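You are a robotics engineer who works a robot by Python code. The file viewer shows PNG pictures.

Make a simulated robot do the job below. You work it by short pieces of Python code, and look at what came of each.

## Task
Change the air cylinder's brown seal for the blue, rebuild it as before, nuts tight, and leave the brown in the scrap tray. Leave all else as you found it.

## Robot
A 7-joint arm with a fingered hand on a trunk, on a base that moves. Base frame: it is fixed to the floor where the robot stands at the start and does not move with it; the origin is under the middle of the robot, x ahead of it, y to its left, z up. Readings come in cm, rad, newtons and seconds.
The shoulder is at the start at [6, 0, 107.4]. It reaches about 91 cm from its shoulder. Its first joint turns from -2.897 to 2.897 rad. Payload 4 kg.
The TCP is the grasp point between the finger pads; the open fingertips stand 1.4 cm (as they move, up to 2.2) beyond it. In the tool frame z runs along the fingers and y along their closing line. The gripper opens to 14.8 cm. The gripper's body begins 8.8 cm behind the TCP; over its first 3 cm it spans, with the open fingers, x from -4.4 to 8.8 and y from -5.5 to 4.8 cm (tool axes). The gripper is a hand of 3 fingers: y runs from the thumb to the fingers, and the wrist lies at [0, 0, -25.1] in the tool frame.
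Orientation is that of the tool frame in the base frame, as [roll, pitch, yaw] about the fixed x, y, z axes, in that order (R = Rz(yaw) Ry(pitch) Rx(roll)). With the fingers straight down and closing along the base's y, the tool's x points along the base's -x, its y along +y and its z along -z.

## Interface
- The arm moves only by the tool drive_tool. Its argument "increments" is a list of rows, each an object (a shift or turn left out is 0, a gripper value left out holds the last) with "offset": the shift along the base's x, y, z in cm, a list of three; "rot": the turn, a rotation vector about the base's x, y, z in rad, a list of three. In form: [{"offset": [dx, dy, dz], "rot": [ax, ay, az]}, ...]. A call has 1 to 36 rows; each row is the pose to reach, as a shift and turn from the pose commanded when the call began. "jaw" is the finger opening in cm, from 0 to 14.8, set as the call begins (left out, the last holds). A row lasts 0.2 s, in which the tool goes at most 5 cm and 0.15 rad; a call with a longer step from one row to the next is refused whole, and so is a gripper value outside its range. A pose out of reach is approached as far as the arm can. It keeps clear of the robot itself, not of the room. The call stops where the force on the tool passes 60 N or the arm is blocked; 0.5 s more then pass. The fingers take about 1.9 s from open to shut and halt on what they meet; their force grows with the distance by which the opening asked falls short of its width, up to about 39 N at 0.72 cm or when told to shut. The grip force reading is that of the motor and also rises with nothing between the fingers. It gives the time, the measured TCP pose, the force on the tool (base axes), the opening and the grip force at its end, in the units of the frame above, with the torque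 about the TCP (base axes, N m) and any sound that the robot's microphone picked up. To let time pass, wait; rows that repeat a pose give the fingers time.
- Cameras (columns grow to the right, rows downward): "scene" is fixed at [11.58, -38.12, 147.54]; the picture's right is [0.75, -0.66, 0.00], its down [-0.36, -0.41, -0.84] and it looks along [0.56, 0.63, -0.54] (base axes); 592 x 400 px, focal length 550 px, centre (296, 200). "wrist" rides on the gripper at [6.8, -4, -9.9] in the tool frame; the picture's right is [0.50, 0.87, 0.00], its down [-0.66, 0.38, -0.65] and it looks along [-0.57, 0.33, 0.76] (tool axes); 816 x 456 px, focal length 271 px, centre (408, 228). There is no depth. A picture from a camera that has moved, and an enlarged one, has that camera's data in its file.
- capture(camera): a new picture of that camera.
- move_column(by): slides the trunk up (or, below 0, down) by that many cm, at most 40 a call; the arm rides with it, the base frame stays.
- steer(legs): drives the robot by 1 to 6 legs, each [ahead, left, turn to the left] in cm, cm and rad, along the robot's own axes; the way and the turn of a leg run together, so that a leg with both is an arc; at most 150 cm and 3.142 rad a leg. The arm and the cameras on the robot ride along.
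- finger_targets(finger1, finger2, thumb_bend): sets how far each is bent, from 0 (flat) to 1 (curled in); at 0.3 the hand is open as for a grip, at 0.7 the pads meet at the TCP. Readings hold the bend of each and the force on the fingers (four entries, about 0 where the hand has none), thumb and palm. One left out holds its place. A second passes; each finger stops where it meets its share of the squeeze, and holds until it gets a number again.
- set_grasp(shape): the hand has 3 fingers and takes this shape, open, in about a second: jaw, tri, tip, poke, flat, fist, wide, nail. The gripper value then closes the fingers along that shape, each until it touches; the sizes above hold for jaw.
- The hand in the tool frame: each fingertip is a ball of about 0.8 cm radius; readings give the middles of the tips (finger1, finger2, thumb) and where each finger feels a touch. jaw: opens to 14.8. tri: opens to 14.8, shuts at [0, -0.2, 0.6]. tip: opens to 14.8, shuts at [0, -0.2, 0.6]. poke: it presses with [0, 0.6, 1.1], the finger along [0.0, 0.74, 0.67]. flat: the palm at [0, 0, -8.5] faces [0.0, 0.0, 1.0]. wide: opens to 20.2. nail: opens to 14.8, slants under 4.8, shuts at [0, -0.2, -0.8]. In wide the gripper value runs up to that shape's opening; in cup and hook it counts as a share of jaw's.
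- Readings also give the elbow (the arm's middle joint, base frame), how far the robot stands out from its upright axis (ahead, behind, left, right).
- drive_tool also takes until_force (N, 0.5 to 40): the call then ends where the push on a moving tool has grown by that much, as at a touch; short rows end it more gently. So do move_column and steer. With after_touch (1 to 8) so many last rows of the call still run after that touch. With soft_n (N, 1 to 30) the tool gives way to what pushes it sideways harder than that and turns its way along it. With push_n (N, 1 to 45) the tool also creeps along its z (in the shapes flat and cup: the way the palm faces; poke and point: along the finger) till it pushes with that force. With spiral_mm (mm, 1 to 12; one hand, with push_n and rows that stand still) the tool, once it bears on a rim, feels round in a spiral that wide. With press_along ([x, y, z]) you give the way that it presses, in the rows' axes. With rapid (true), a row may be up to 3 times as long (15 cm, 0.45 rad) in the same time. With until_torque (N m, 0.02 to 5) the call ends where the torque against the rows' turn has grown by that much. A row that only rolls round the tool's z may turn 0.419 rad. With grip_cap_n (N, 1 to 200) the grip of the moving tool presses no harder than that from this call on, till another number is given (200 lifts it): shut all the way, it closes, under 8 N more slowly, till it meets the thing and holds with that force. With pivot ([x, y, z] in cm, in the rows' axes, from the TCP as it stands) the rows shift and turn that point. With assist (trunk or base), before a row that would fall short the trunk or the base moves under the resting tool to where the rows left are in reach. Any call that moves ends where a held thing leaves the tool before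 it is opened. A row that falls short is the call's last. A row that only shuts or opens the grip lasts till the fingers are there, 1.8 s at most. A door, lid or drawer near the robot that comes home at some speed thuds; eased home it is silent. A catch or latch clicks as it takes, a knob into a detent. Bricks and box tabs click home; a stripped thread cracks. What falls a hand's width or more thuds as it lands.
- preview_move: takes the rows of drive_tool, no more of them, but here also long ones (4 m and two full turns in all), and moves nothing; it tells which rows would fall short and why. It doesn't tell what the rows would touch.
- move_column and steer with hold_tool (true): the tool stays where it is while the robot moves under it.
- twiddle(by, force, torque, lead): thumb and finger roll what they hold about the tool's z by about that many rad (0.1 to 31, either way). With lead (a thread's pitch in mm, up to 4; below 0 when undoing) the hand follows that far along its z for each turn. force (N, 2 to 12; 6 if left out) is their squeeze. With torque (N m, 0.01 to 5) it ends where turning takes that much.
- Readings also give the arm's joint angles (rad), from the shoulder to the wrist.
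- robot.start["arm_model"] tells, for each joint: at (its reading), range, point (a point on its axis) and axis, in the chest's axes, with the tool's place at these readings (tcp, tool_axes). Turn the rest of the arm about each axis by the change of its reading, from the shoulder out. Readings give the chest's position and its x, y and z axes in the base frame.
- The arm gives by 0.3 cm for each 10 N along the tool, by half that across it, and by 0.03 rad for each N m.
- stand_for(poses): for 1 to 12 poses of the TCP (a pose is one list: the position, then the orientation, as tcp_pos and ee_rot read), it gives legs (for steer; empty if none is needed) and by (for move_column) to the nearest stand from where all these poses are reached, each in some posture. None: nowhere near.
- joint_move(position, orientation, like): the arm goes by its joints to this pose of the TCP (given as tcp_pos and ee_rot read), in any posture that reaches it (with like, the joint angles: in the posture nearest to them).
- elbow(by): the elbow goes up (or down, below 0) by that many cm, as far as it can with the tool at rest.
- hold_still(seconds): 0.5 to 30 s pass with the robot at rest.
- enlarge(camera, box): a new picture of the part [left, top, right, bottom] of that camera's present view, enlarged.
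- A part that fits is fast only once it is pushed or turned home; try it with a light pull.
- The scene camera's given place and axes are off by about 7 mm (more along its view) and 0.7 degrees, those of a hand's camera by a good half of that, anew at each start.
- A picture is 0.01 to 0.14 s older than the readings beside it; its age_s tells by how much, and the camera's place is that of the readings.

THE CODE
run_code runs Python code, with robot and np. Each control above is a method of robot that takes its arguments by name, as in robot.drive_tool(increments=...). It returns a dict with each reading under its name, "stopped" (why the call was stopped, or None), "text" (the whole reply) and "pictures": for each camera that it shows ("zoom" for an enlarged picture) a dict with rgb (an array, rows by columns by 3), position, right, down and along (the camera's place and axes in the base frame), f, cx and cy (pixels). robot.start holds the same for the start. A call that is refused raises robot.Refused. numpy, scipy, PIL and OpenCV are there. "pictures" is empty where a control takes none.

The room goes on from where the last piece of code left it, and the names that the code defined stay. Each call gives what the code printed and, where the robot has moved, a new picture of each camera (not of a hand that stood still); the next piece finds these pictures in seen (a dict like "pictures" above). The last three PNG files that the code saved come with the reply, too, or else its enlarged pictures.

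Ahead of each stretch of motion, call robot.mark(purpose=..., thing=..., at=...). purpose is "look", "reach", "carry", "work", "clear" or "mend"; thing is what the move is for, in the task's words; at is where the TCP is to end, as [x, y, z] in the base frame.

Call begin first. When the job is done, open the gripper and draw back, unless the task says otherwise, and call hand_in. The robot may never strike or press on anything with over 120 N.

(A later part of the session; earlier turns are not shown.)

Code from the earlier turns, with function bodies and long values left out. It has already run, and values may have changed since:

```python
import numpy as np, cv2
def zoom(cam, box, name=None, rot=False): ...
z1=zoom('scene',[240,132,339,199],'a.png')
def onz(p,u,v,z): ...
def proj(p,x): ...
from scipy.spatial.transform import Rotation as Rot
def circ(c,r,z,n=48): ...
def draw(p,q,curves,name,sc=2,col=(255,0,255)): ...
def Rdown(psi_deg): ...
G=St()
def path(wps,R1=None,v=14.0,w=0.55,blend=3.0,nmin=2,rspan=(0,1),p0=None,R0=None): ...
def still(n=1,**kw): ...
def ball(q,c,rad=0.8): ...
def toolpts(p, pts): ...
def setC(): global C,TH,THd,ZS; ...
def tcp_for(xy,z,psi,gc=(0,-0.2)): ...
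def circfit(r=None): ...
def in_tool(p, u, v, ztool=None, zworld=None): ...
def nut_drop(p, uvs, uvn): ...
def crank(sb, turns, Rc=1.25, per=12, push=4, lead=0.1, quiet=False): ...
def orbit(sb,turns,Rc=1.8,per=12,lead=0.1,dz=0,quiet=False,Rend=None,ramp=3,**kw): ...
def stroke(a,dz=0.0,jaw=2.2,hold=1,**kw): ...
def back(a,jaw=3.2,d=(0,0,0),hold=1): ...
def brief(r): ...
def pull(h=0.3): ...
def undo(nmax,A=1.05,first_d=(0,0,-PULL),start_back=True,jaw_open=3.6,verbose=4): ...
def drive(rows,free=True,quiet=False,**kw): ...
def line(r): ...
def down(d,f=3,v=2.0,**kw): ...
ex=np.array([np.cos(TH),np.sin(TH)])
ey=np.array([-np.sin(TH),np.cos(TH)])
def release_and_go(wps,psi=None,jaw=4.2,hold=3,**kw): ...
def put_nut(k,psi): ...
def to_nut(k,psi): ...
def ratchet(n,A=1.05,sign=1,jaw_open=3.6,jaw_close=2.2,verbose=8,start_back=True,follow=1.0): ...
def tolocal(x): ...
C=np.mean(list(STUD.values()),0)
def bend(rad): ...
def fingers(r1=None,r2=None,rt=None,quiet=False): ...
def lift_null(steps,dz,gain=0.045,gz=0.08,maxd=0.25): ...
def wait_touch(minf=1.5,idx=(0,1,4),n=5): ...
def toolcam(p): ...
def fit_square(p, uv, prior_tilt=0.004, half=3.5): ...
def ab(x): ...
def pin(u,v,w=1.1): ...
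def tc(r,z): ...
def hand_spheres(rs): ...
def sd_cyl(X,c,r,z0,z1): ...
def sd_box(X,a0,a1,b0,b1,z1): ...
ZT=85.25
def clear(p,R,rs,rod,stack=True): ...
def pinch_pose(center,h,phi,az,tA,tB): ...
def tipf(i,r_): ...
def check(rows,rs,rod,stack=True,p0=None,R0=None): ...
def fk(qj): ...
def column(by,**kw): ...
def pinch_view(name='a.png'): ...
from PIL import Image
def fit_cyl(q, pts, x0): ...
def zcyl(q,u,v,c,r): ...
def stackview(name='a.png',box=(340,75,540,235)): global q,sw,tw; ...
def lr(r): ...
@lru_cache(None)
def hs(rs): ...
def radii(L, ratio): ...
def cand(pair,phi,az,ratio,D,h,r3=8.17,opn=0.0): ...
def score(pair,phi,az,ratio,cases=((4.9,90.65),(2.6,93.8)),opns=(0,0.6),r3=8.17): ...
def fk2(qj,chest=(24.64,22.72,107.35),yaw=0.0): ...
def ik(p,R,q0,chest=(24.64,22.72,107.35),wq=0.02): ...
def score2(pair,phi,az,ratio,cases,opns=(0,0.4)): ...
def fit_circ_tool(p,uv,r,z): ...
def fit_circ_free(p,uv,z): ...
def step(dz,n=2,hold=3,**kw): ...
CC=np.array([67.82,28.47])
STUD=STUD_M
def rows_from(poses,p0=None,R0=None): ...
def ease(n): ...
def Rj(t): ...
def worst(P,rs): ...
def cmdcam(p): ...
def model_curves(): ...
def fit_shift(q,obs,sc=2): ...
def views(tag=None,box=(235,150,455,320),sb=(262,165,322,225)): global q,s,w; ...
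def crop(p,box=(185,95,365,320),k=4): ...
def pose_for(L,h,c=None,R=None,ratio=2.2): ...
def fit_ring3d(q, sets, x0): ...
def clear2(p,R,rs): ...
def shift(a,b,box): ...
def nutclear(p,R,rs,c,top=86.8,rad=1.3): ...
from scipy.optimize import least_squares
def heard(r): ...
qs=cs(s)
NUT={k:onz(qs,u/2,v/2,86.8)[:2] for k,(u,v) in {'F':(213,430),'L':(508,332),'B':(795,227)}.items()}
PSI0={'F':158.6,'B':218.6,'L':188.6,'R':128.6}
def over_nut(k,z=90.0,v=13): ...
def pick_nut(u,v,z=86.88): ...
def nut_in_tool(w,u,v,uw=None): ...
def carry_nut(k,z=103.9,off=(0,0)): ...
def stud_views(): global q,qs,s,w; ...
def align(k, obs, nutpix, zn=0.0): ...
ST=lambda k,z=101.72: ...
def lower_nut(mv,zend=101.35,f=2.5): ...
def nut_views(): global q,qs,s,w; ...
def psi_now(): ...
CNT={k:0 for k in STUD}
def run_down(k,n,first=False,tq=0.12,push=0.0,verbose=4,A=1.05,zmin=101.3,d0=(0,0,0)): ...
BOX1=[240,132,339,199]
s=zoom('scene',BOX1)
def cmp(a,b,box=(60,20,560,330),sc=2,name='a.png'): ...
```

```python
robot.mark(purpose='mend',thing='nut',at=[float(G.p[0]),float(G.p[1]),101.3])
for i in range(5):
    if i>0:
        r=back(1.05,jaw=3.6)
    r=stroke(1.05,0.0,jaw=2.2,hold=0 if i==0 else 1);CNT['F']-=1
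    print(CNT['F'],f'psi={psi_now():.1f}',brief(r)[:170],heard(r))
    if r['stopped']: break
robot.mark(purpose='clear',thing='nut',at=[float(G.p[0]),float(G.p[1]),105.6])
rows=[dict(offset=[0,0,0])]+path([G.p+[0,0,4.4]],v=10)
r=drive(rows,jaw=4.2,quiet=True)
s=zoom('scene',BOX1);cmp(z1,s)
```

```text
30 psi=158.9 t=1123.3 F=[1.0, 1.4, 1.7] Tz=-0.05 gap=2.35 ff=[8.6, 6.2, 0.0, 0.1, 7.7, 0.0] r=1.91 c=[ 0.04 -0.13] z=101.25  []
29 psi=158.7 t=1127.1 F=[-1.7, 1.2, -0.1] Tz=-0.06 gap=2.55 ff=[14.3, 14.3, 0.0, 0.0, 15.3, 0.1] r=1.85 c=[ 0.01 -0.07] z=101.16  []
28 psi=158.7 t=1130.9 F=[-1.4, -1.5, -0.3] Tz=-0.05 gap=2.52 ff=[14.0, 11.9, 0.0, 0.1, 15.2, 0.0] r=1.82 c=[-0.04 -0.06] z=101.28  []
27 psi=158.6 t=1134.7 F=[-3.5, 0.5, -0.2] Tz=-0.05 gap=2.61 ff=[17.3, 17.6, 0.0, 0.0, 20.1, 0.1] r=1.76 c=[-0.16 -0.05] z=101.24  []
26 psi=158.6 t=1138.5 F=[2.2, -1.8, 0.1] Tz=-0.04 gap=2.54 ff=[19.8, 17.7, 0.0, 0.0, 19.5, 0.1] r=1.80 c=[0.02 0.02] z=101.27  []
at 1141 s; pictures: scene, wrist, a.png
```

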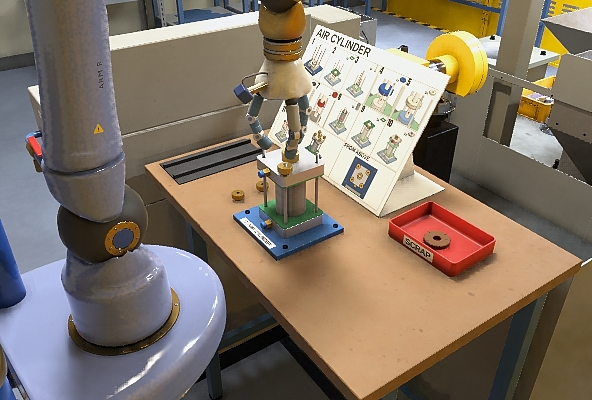

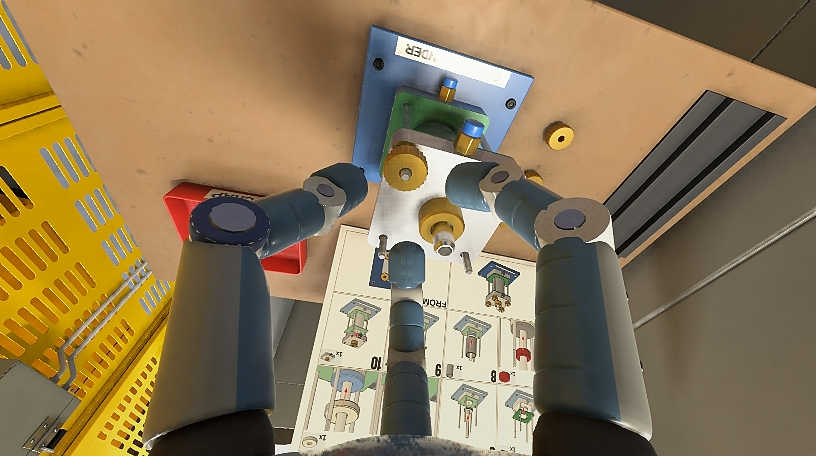

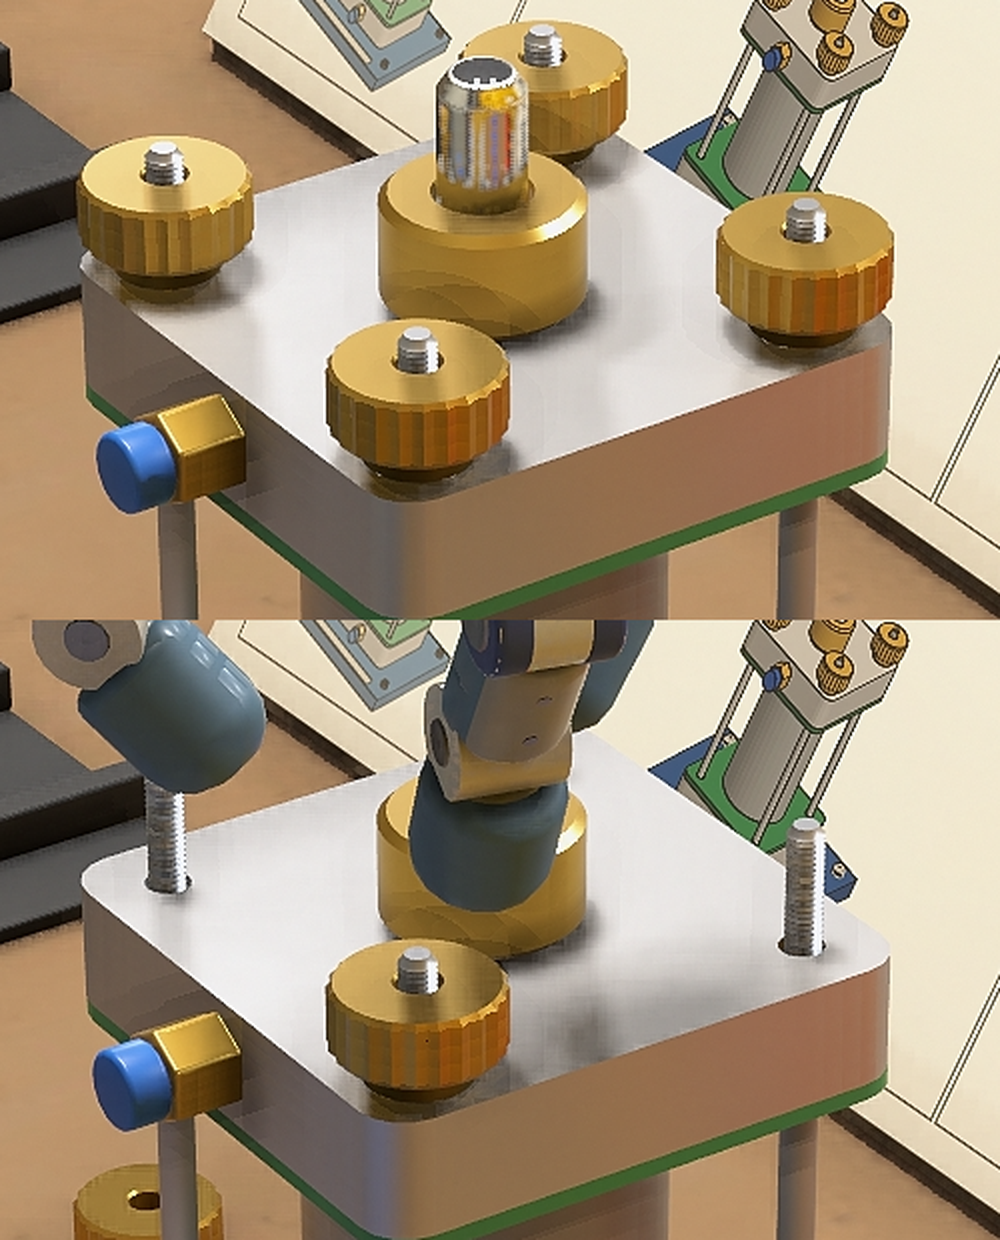

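```python
NB={'F':(222,178,317,262),'L':(98,86,190,166),'R':(416,114,508,196),'B':(324,28,376,102)}
print('F',shift(z1,s,NB['F']),'cap corner R',shift(z1,s,(440,200,510,275)))
r=over_nut('B')
w=zoom('wrist',[330,90,490,220]);q=cmdcam(w);draw(w,q,[circ(NUT['B'],1.25,86.8),circ(NUT['B'],0.33,86.8)],'a.png',2)
```

```text
F (np.float64(-0.01), np.float64(0.07), 0.921) cap corner R (np.float64(-0.09), np.float64(0.05), 0.883)
{'tube': (-0.42, 'f1l1'), 'nuts': (2.14, 'f0l2'), 'ties': (2.26, 'cam')}
t=1143.5 p=[71.84, 42.57, 90.01] cmd=[71.7 42.4 90. ] rpy=[ 179.9    0.  -141.3] F=[0.1, -0.4, -0.3] T=[0.02, 0.01, 0.03] gap=4.08 ff=[0.0, 0.0, 0.1, 0.0] tips=[[2.49, 1.51, 0.66], [-2.51, 1.43, 0.61], [0.05, -2.92, 0.51]] j7=-1.642
at 1144 s; pictures: scene, wrist, a.png
```

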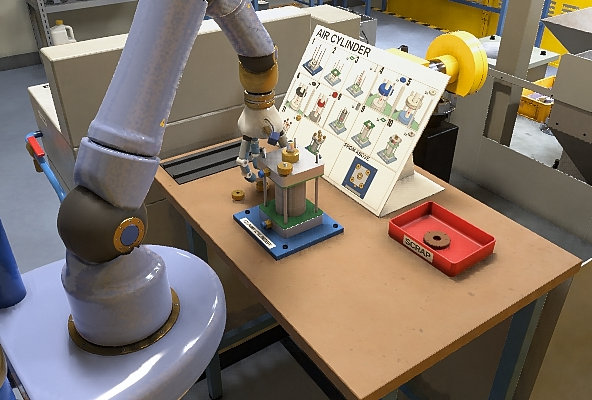

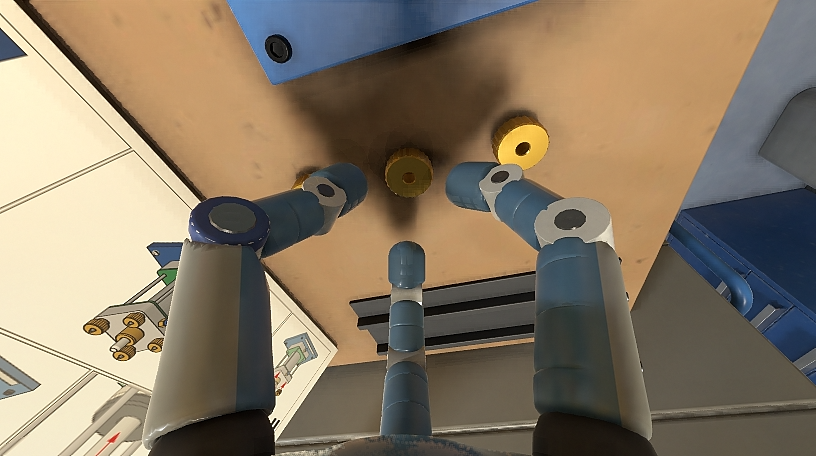

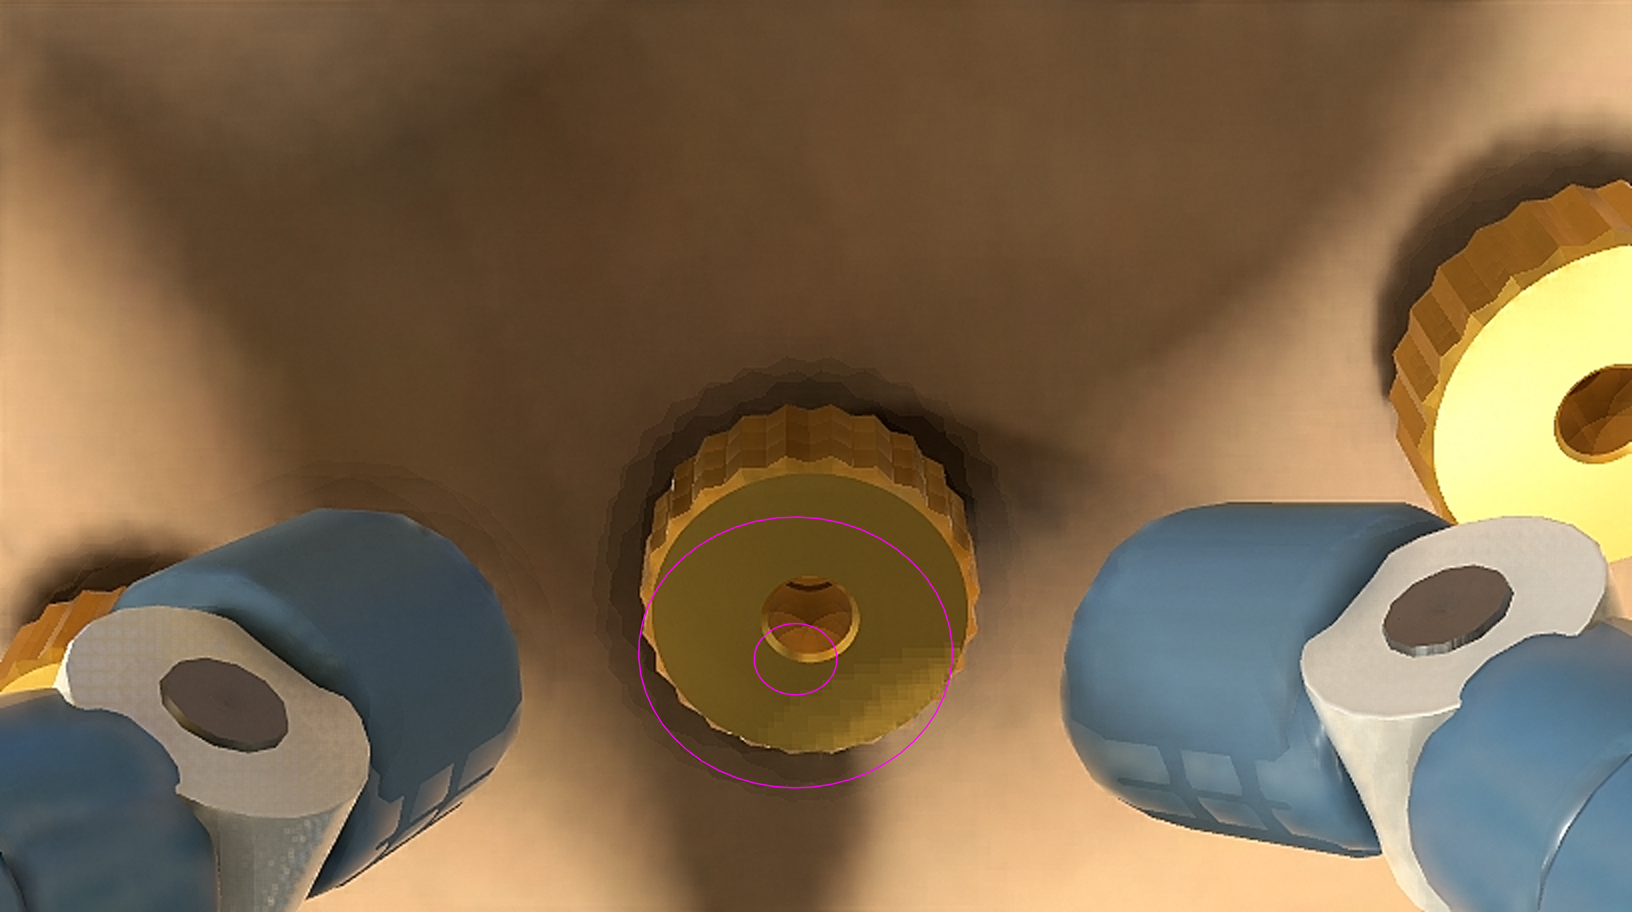

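```python
def clear2(p,R,rs):
    P,Rr,N=hs(tuple(np.round(rs,2)));X=p+R.apply(P);out={}
    obs={'rod':sd_cyl(X,CC,0.7,89,103.5),'table':sd_box(X,-15.5,35,-39.5,38.5,ZT),'cyl':sd_box(X,-4.8,4.8,-4.8,4.8,99.7),'boss':sd_cyl(X,CC,1.6,99,101.3),
         'port':sd_box(X,-7.5,-4.7,-0.8,0.8,99.5),'plate':sd_box(X,-9,7.5,-8.5,8.5,86.6),
         'ties':np.min([sd_cyl(X,STUD[k],0.3,89,101.72) for k in STUD],0)}
    for k,d in obs.items():
        d=d-Rr;j=d.argmin();out[k]=(round(float(d[j]),2),str(N[j]))
    a=(X[:,:2]-C)@ex;b=(X[:,:2]-C)@ey
    dn=((16.4-a)*26.3+(X[:,2]-ZT)*13.7)/np.hypot(26.3,13.7);db=np.maximum(-8.2-b,b-35)
    d=np.where((dn>0)&(db>0),np.hypot(dn,db),np.maximum(dn,db))-Rr;j=d.argmin();out['sheet']=(round(float(d[j]),2),str(N[j]))
    return out
P_,Rr_,N_=hs((2.9,2.9,2.9));print([(P_[i].round(1),Rr_[i]) for i in range(len(N_)) if N_[i]=='cam'])
for k in 'BLR':
  for psi in ([218.6,205,190,175] if k=='B' else [PSI0[k],160]):
    print(k,psi,[{kk:v for kk,v in clear2(np.r_[NUT[k],z],Rdown(psi),(2.9,2.9,2.9)).items() if v[0]<2.5 and kk!='table'} for z in (90,86.9)])
```

```text
[(array([  3.6,  -2.1, -11. ]), np.float64(0.6)), (array([  4.8,  -2.8, -10.9]), np.float64(0.6)), (array([  6.1,  -3.5, -10.8]), np.float64(0.6)), (array([  7.3,  -4.2, -10.7]), np.float64(1.7000000000000002))]
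B 218.6 [{'cyl': (-0.11, 'cam'), 'ties': (2.26, 'cam')}, {'cyl': (-0.46, 'cam'), 'plate': (1.91, 'f2l1'), 'ties': (2.26, 'cam')}]
B 205 [{'cyl': (0.51, 'cam'), 'ties': (1.73, 'cam')}, {'cyl': (0.27, 'cam'), 'plate': (1.38, 'f2l1'), 'ties': (1.73, 'cam')}]
B 190 [{'cyl': (1.7, 'cam')}, {'cyl': (1.55, 'cam'), 'plate': (1.05, 'f2l1')}]
B 175 [{}, {'plate': (0.93, 'f2l1')}]
L 188.6 [{}, {'plate': (0.91, 'f2l1')}]
L 160 [{}, {'plate': (0.89, 'f2l1')}]
R 128.6 [{}, {'plate': (1.83, 'f2l1')}]
R 160 [{}, {'plate': (0.96, 'f2l1')}]
at 1144 s; pictures: none, as the robot has not moved
```

```python
c=onz(q,810/2,619/2,86.8)[:2];print(c)
R1=Rdown(182)
rv=(R1*G.R.inv()).as_rotvec();dp=np.r_[c,86.88]-G.p
fr=[(0.2,0,0),(0.43,0.3,0.02),(0.66,0.7,0.15),(0.87,1,0.35),(1,1,0.6),(1,1,0.8),(1,1,0.93),(1,1,1)]
rows=[dict(offset=[float(dp[0]*b),float(dp[1]*b),float(dp[2]*c_)],rot=[float(x*a) for x in rv]) for a,b,c_ in fr]
for x in rows: print({kk:v for kk,v in clear2(G.p+x['offset'],Rot.from_rotvec(x['rot'])*G.R,(2.9,2.9,2.9)).items() if v[0]<1.5})
r=drive(rows,until_force=3,quiet=True);print(brief(r))
w=zoom('wrist',[330,130,490,260]);q=cmdcam(w);draw(w,q,[],'a.png',2)
s=zoom('scene',BOX1);cmp(z1,s,name='b.png');print(shift(z1,s,(440,200,510,275)))
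```

```text
[71.43 42.07]
{'cyl': (0.19, 'cam')}
{'cyl': (0.55, 'cam')}
{'cyl': (0.96, 'cam')}
{}
{'table': (1.48, 'f0l2')}
{'table': (0.85, 'f0l2'), 'plate': (1.2, 'f2l2')}
{'table': (0.45, 'f0l2'), 'plate': (0.91, 'f2l2')}
{'table': (0.23, 'f0l2'), 'plate': (0.75, 'f2l2')}
t=1145.7 F=[0.7, -0.3, -0.1] Tz=0.02 gap=4.08 ff=[0.0, 0.0, 0.1, 0.0, 0.0, 0.0] r=2.91 c=[ 0.01 -0.01] z=86.92 
(np.float64(0.02), np.float64(0.07), 0.825)
at 1146 s; pictures: scene, wrist, a.png, b.png
```

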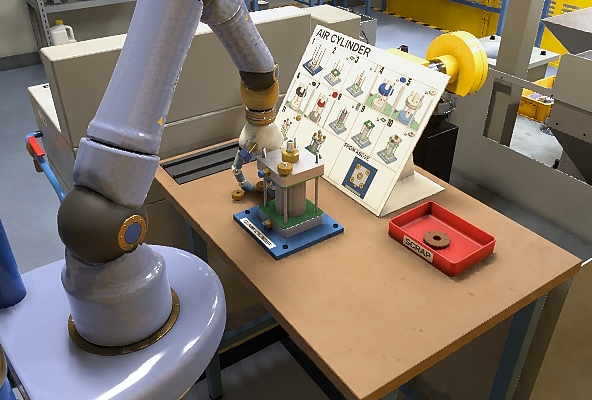

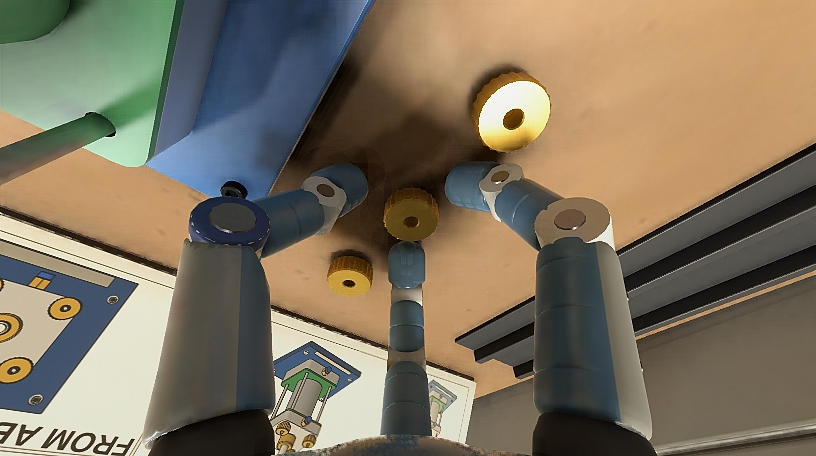

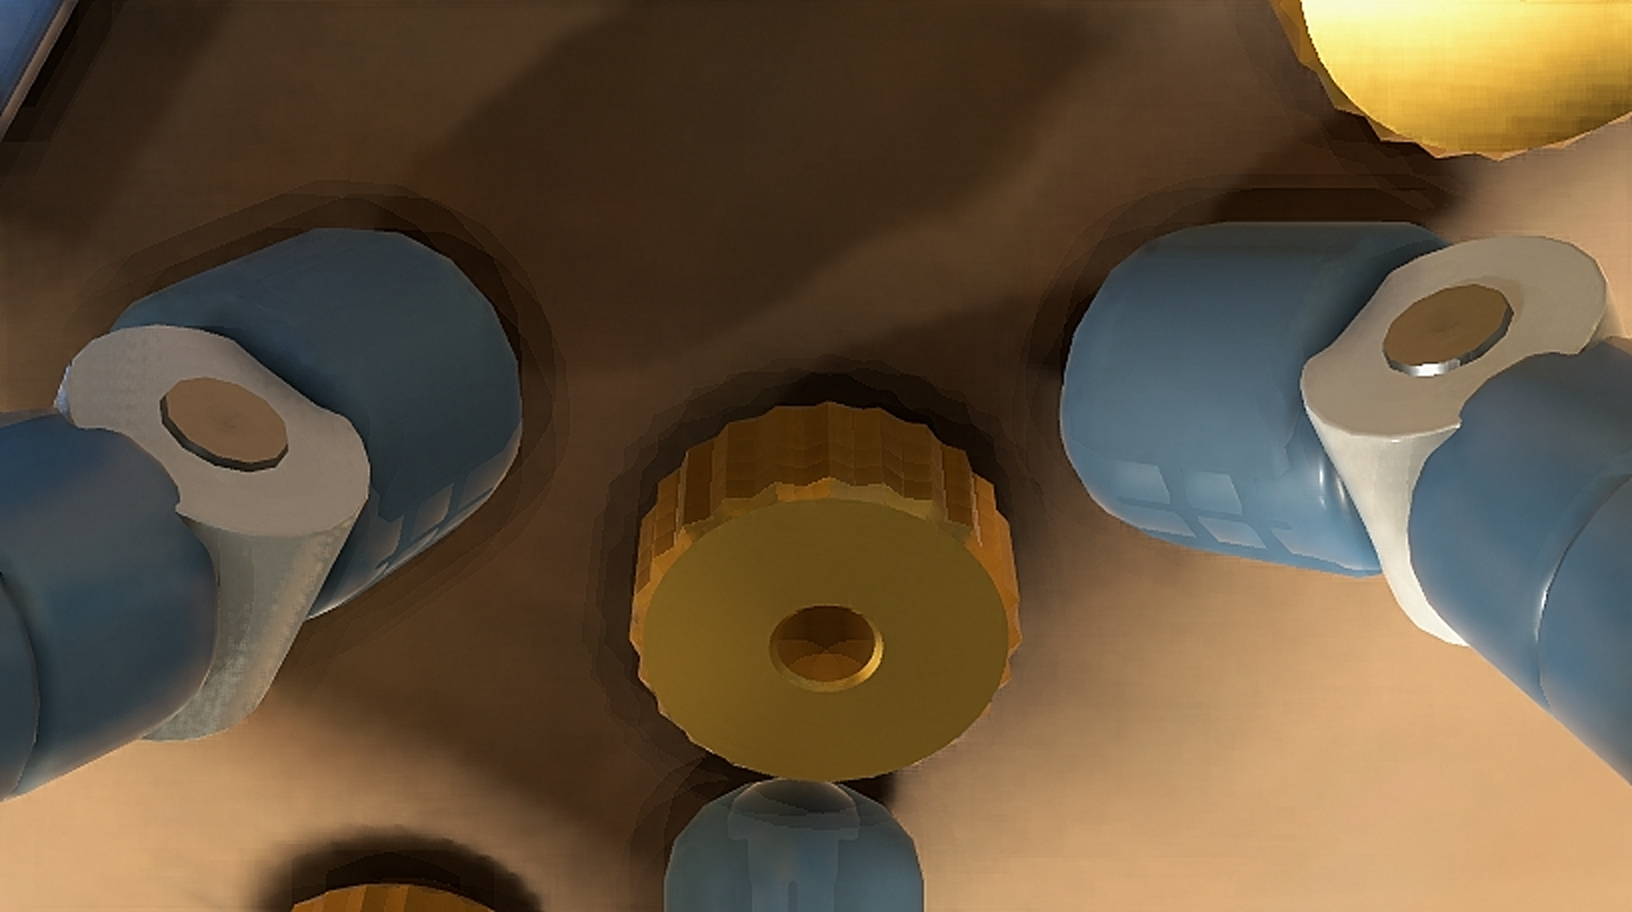

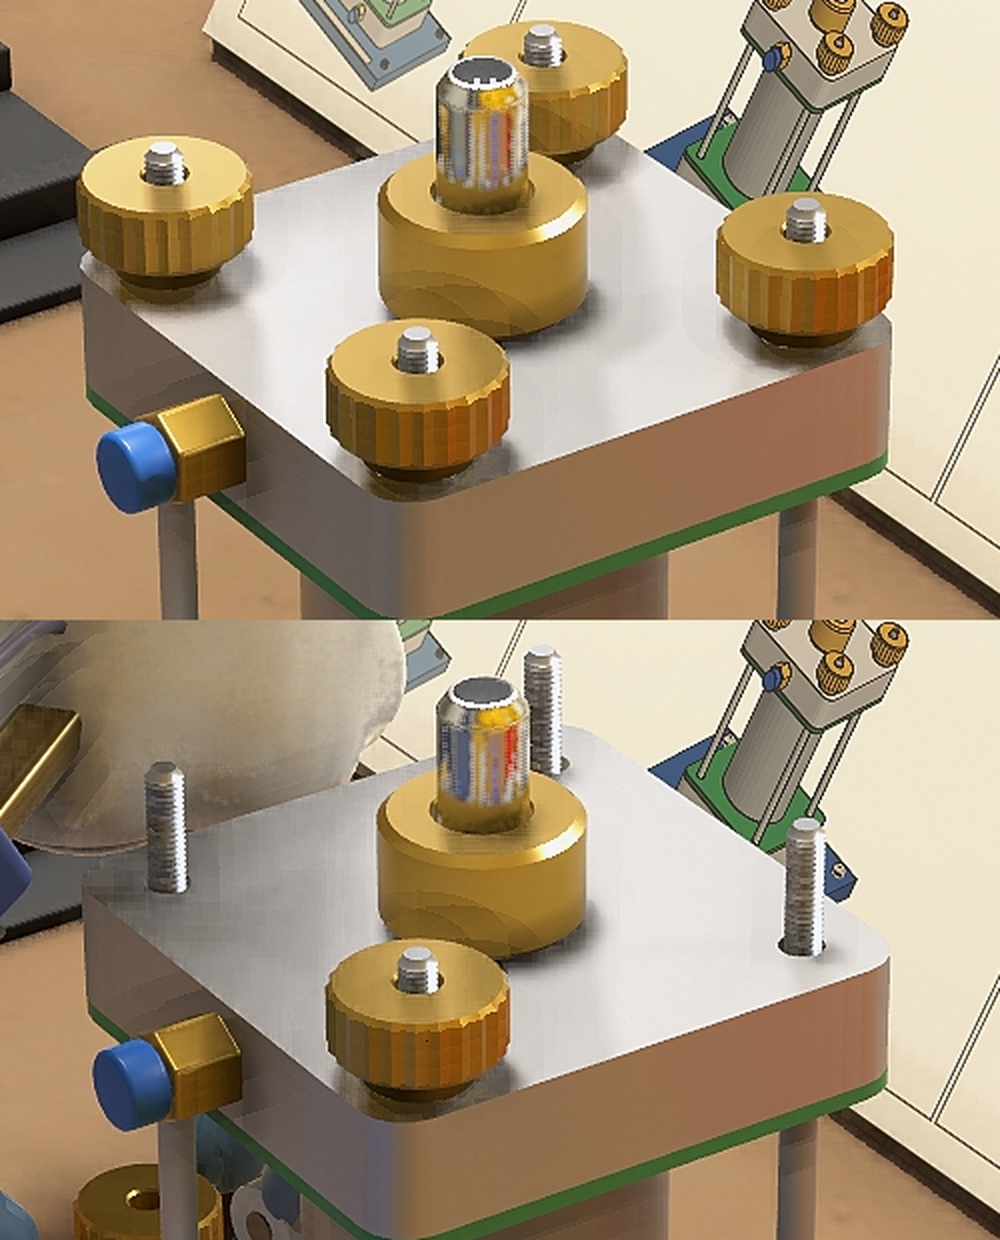

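```python
r=still(2,jaw=2.2,free=False,quiet=True);print(brief(r),r.get('touch'))
def carry_nut(k,z=103.9,off=(0,0),rspan=(0.4,0.9)):
    robot.mark(purpose='carry',thing='nut',at=[float(STUD[k][0]),float(STUD[k][1]),101.7])
    p=G.p.copy();t=STUD[k]-np.array(off)
    rows=path([[p[0],p[1],106.4],[*t,106.2],[*t,z]],Rdown(PSI0[k]),v=12,blend=[4,1.5],rspan=rspan)
    poses=[(G.p+np.array(x['offset']),Rot.from_rotvec(x['rot'])*G.R) for x in rows]
    m=worst(poses[2:],(1.9,1.9,1.9));print(m)
    if min([v[0] for v in m.values()]+[9])<0.5: print('TOO CLOSE');return None
    r=drive(rows,quiet=True);print(brief(r),G.p,r['tcp_pos'])
    return r
if min(r['finger forces'][i] for i in (0,1,4))>3:
    r=carry_nut('B')
stud_views()
```

```text
t=1147.2 F=[0.2, -0.2, 0.6] Tz=-0.02 gap=2.33 ff=[7.5, 7.8, 0.0, 0.0, 6.8, 0.0] r=1.84 c=[0.11 0.18] z=86.88  [[1.16, 0.73, 0.47], [-1.13, 0.68, 0.51], [0.1, -1.22, 0.39]]
{'rod': (1.32, 'f0l2'), 'cyl': (2.8, 'f0l2'), 'boss': (1.91, 'f0l2'), 'ties': (1.45, 'f0l2')}
t=1150.3 F=[0.9, 0.7, -0.7] Tz=0.0 gap=2.26 ff=[7.1, 7.1, 0.0, 0.1, 5.2, 0.0] r=1.81 c=[0.05 0.15] z=103.86  [ 71.69  31.53 103.89] [71.66, 31.48, 103.86]
at 1150 s; pictures: scene, wrist, a.png, b.png
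```

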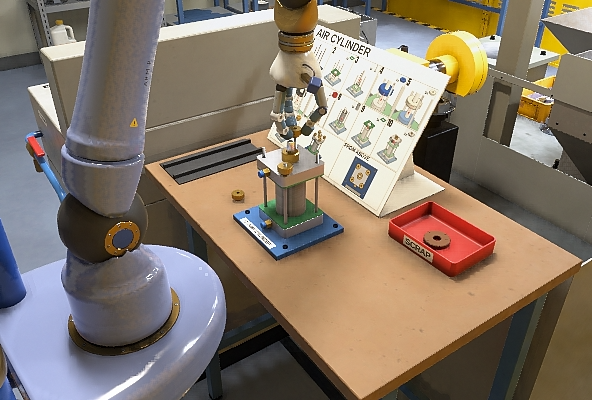

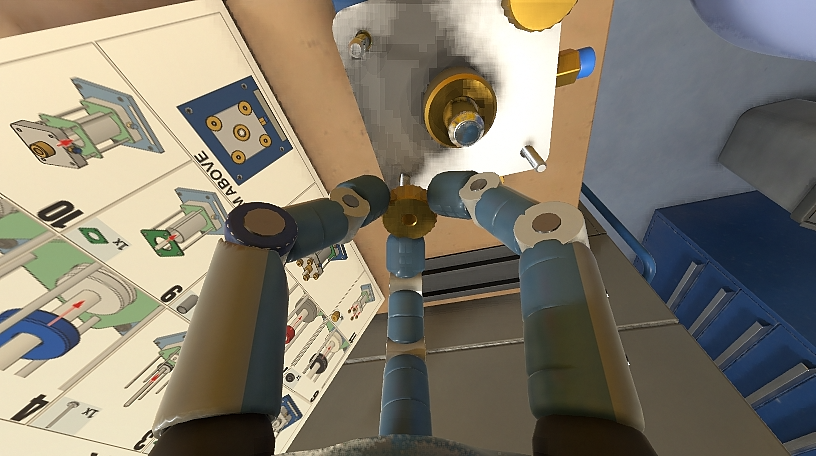

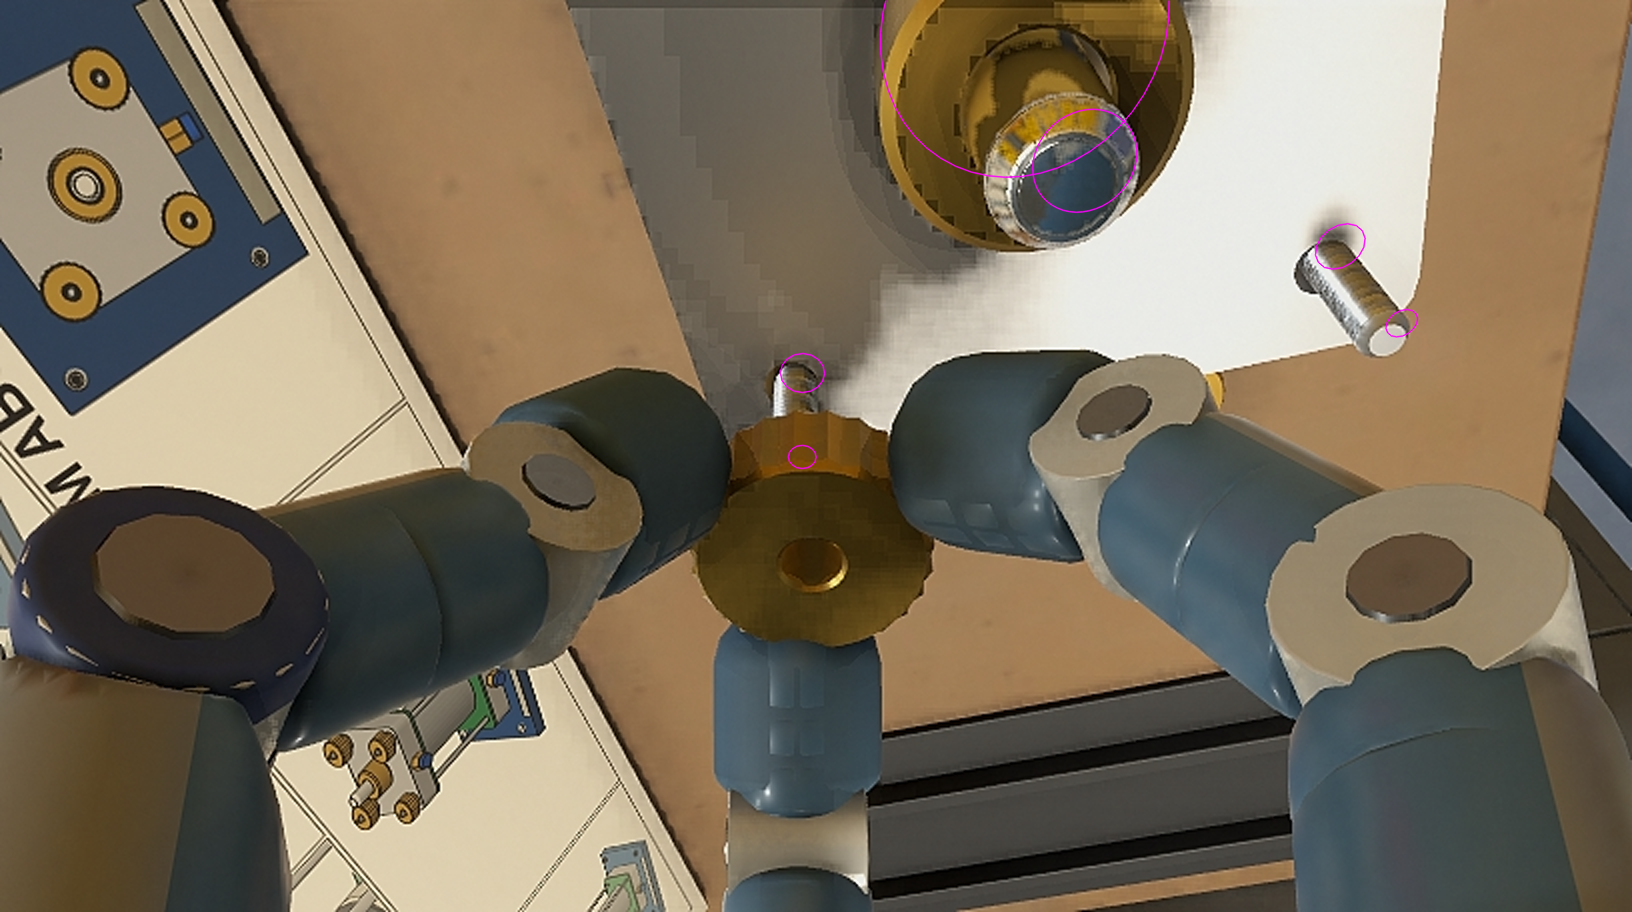

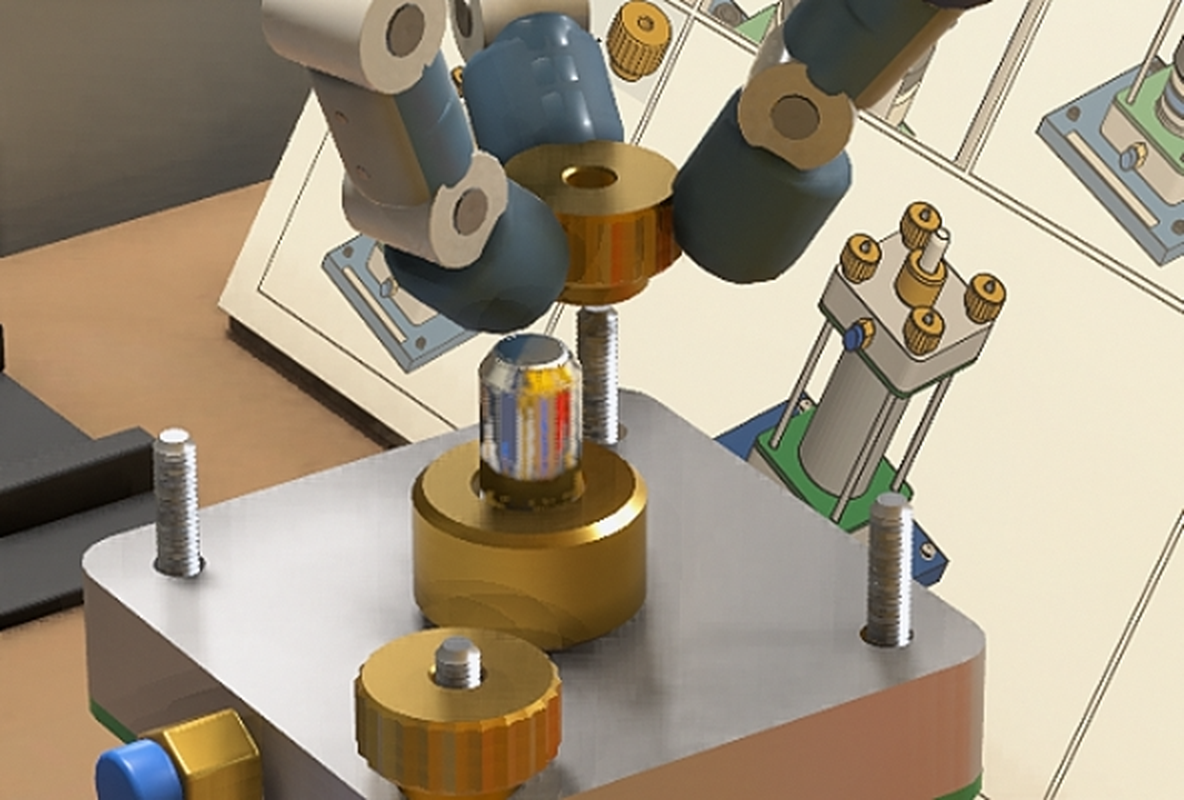

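```python
def align(k,obs,nutpix,zn=0.0):
    def cam(d):
        Rz=Rot.from_euler('z',d[3]);qq=dict(q);qq['position']=G.p+d[:3]+Rz.apply(q['position']-G.p)
        for a in ('right','down','along'): qq[a]=Rz.apply(q[a])
        return qq
    def res(d):
        qq=cam(d)
        return np.r_[np.concatenate([(proj(qq,np.array(X,float))*2-np.array(uv_))/2.0 for X,uv_ in obs]),d[2]/0.08,d[3]/0.01]
    sol=least_squares(res,np.zeros(4));d=sol.x
    nt=in_tool(w,nutpix[0]/2,nutpix[1]/2,zn)
    nw=G.p+d[:3]+G.R.apply(nt)
    print('hand off',d.round(3),'resid',np.abs(sol.fun).max().round(2),'nut in tool',nt.round(3),'move by',(STUD[k]-nw[:2]).round(3))
    return d,STUD[k]-nw[:2]
d,mv=align('B',[(ST('B',99.7),(797,384)),(ST('L'),(1386,341)),(ST('L',99.7),(1327,264)),([*CC,103.5],(1067,187))],(813,564))
print('dia',np.linalg.norm(in_tool(w,933/2,558/2,0.1)-in_tool(w,694/2,552/2,0.1)))
p0=proj(qs,ST('B'))*2;print('scene bias',np.array([597,308])-p0,'nut top seen vs axis',[np.array([589,177])-(proj(qs,ST('B',z))*2+np.array([597,308])-p0) for z in (103.8,103.9,104.0)])
```

```text
hand off [-0.17 -0.18  0.03  0.  ] resid 1.31 nut in tool [0.11 0.08 0.  ] move by [0.31 0.2 ]
dia 2.599403863716326
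scene bias [ 2.55 -2.42] nut top seen vs axis [array([-7.8 ,  4.04]), array([-7.79, 10.6 ]), array([-7.78, 17.18])]
at 1150 s; pictures: none, as the robot has not moved
```

```python
r=drive([dict(offset=[0.15,0.09,-0.1]),dict(offset=[0.27,0.17,-0.3])],free=False,quiet=True);print(brief(r),G.p,r['tcp_pos'])
stud_views()
```

```text
t=1151.2 F=[0.4, 0.5, -0.2] Tz=0.0 gap=2.45 ff=[5.1, 5.0, 0.0, 0.1, 3.2, 0.1] r=1.88 c=[0.1  0.09] z=103.69  [ 71.96  31.7  103.59] [71.85, 31.79, 103.69]
at 1151 s; pictures: scene, wrist, a.png, b.png
```

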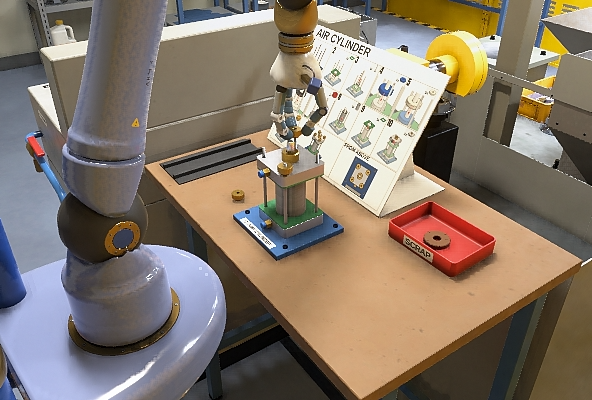

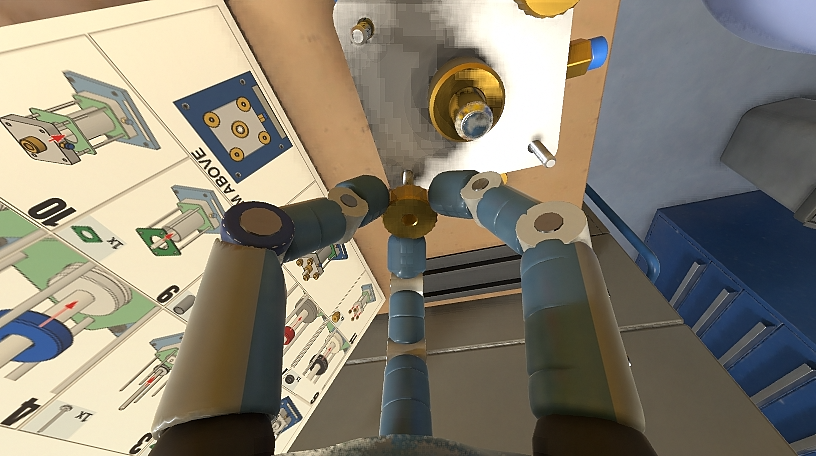

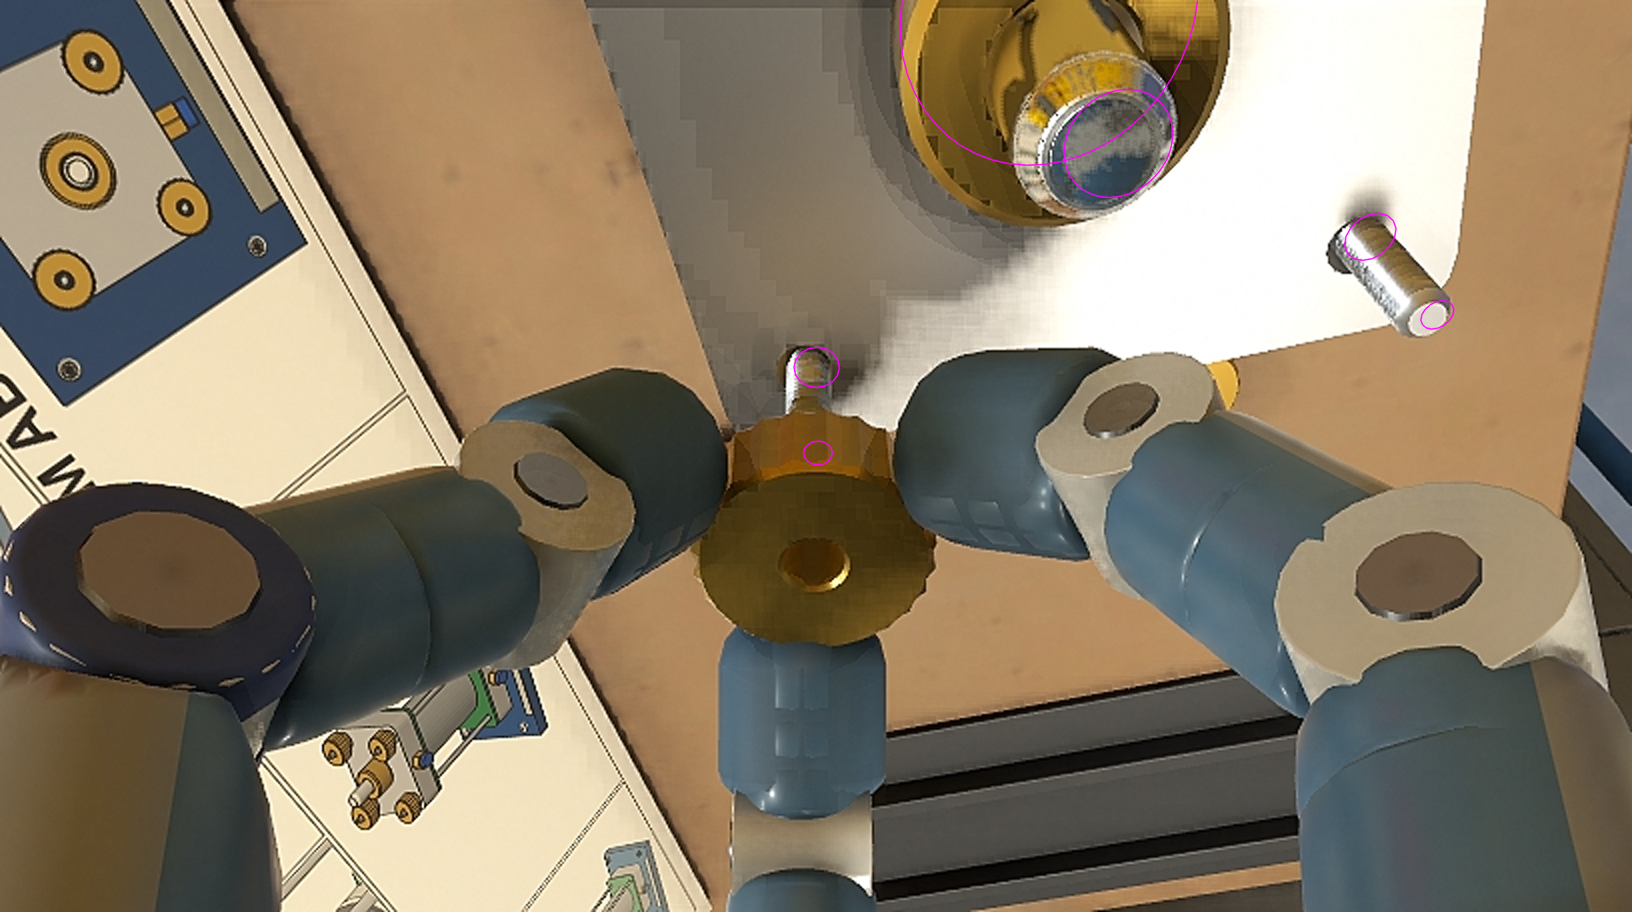

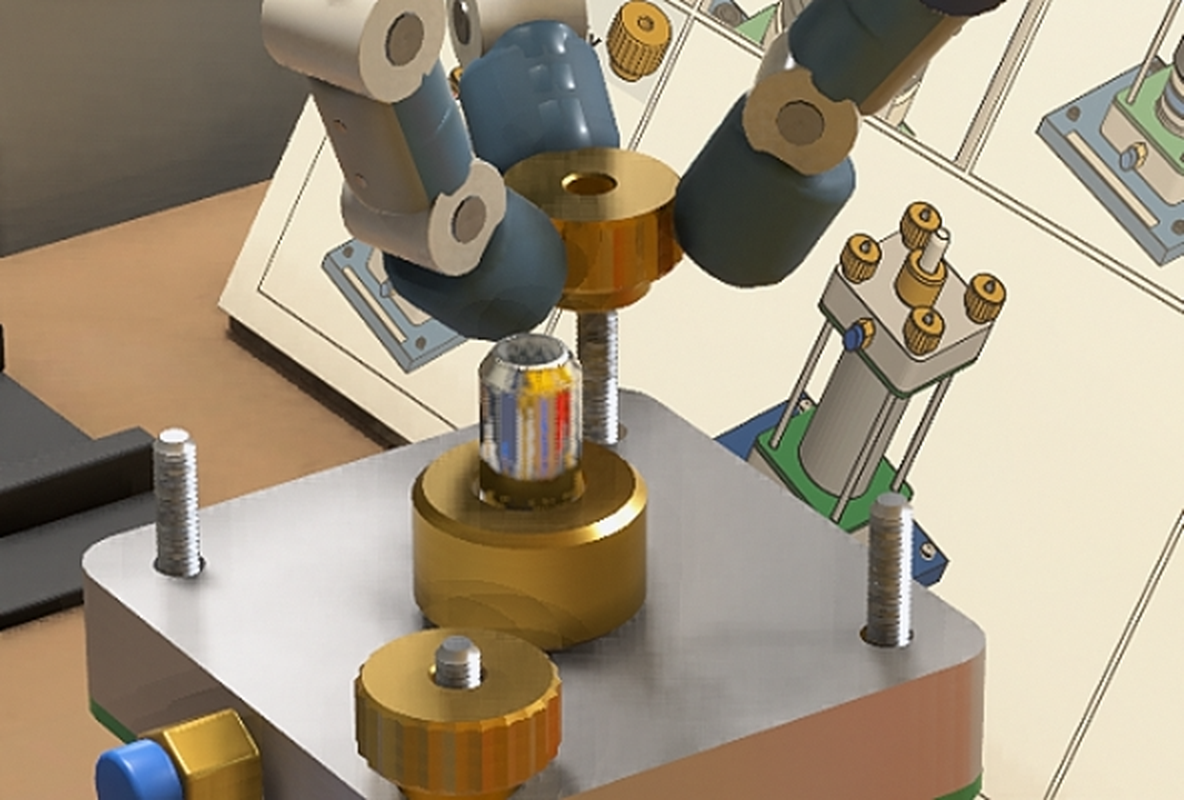

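```python
d,mv=align('B',[(ST('B',99.7),(809,368)),(ST('L'),(1427,320)),(ST('L',99.7),(1361,243)),([*CC,103.5],(1107,152))],(814,564))
mv2=0.5*mv+0.5*np.array([0.11*0.75,-0.11*0.66]);print(mv2)
r=lower_nut(mv2);nut_views()
```

```text
hand off [-0.1  -0.01  0.01  0.  ] resid 0.97 nut in tool [0.12 0.09 0.  ] move by [-0.01 -0.15]
[ 0.03 -0.11]
t=1153.6 F=[-1.5, -0.4, 1.9] Tz=0.03 gap=2.35 ff=[7.4, 7.0, 0.0, 0.1, 4.1, 0.0] r=1.90 c=[0.09 0.07] z=101.64 stopped in row 9: the force on the tool changed by as much as was asked; the commanded pose now lies on the row's line, as far along as the tool got [ 72.    31.6  101.64] [71.92, 31.55, 101.64] [[1.23, 0.84, 0.53], [-1.14, 0.73, 0.48], [0.02, -1.11, 0.54]] []
at 1154 s; pictures: scene, wrist, a.png, b.png
```

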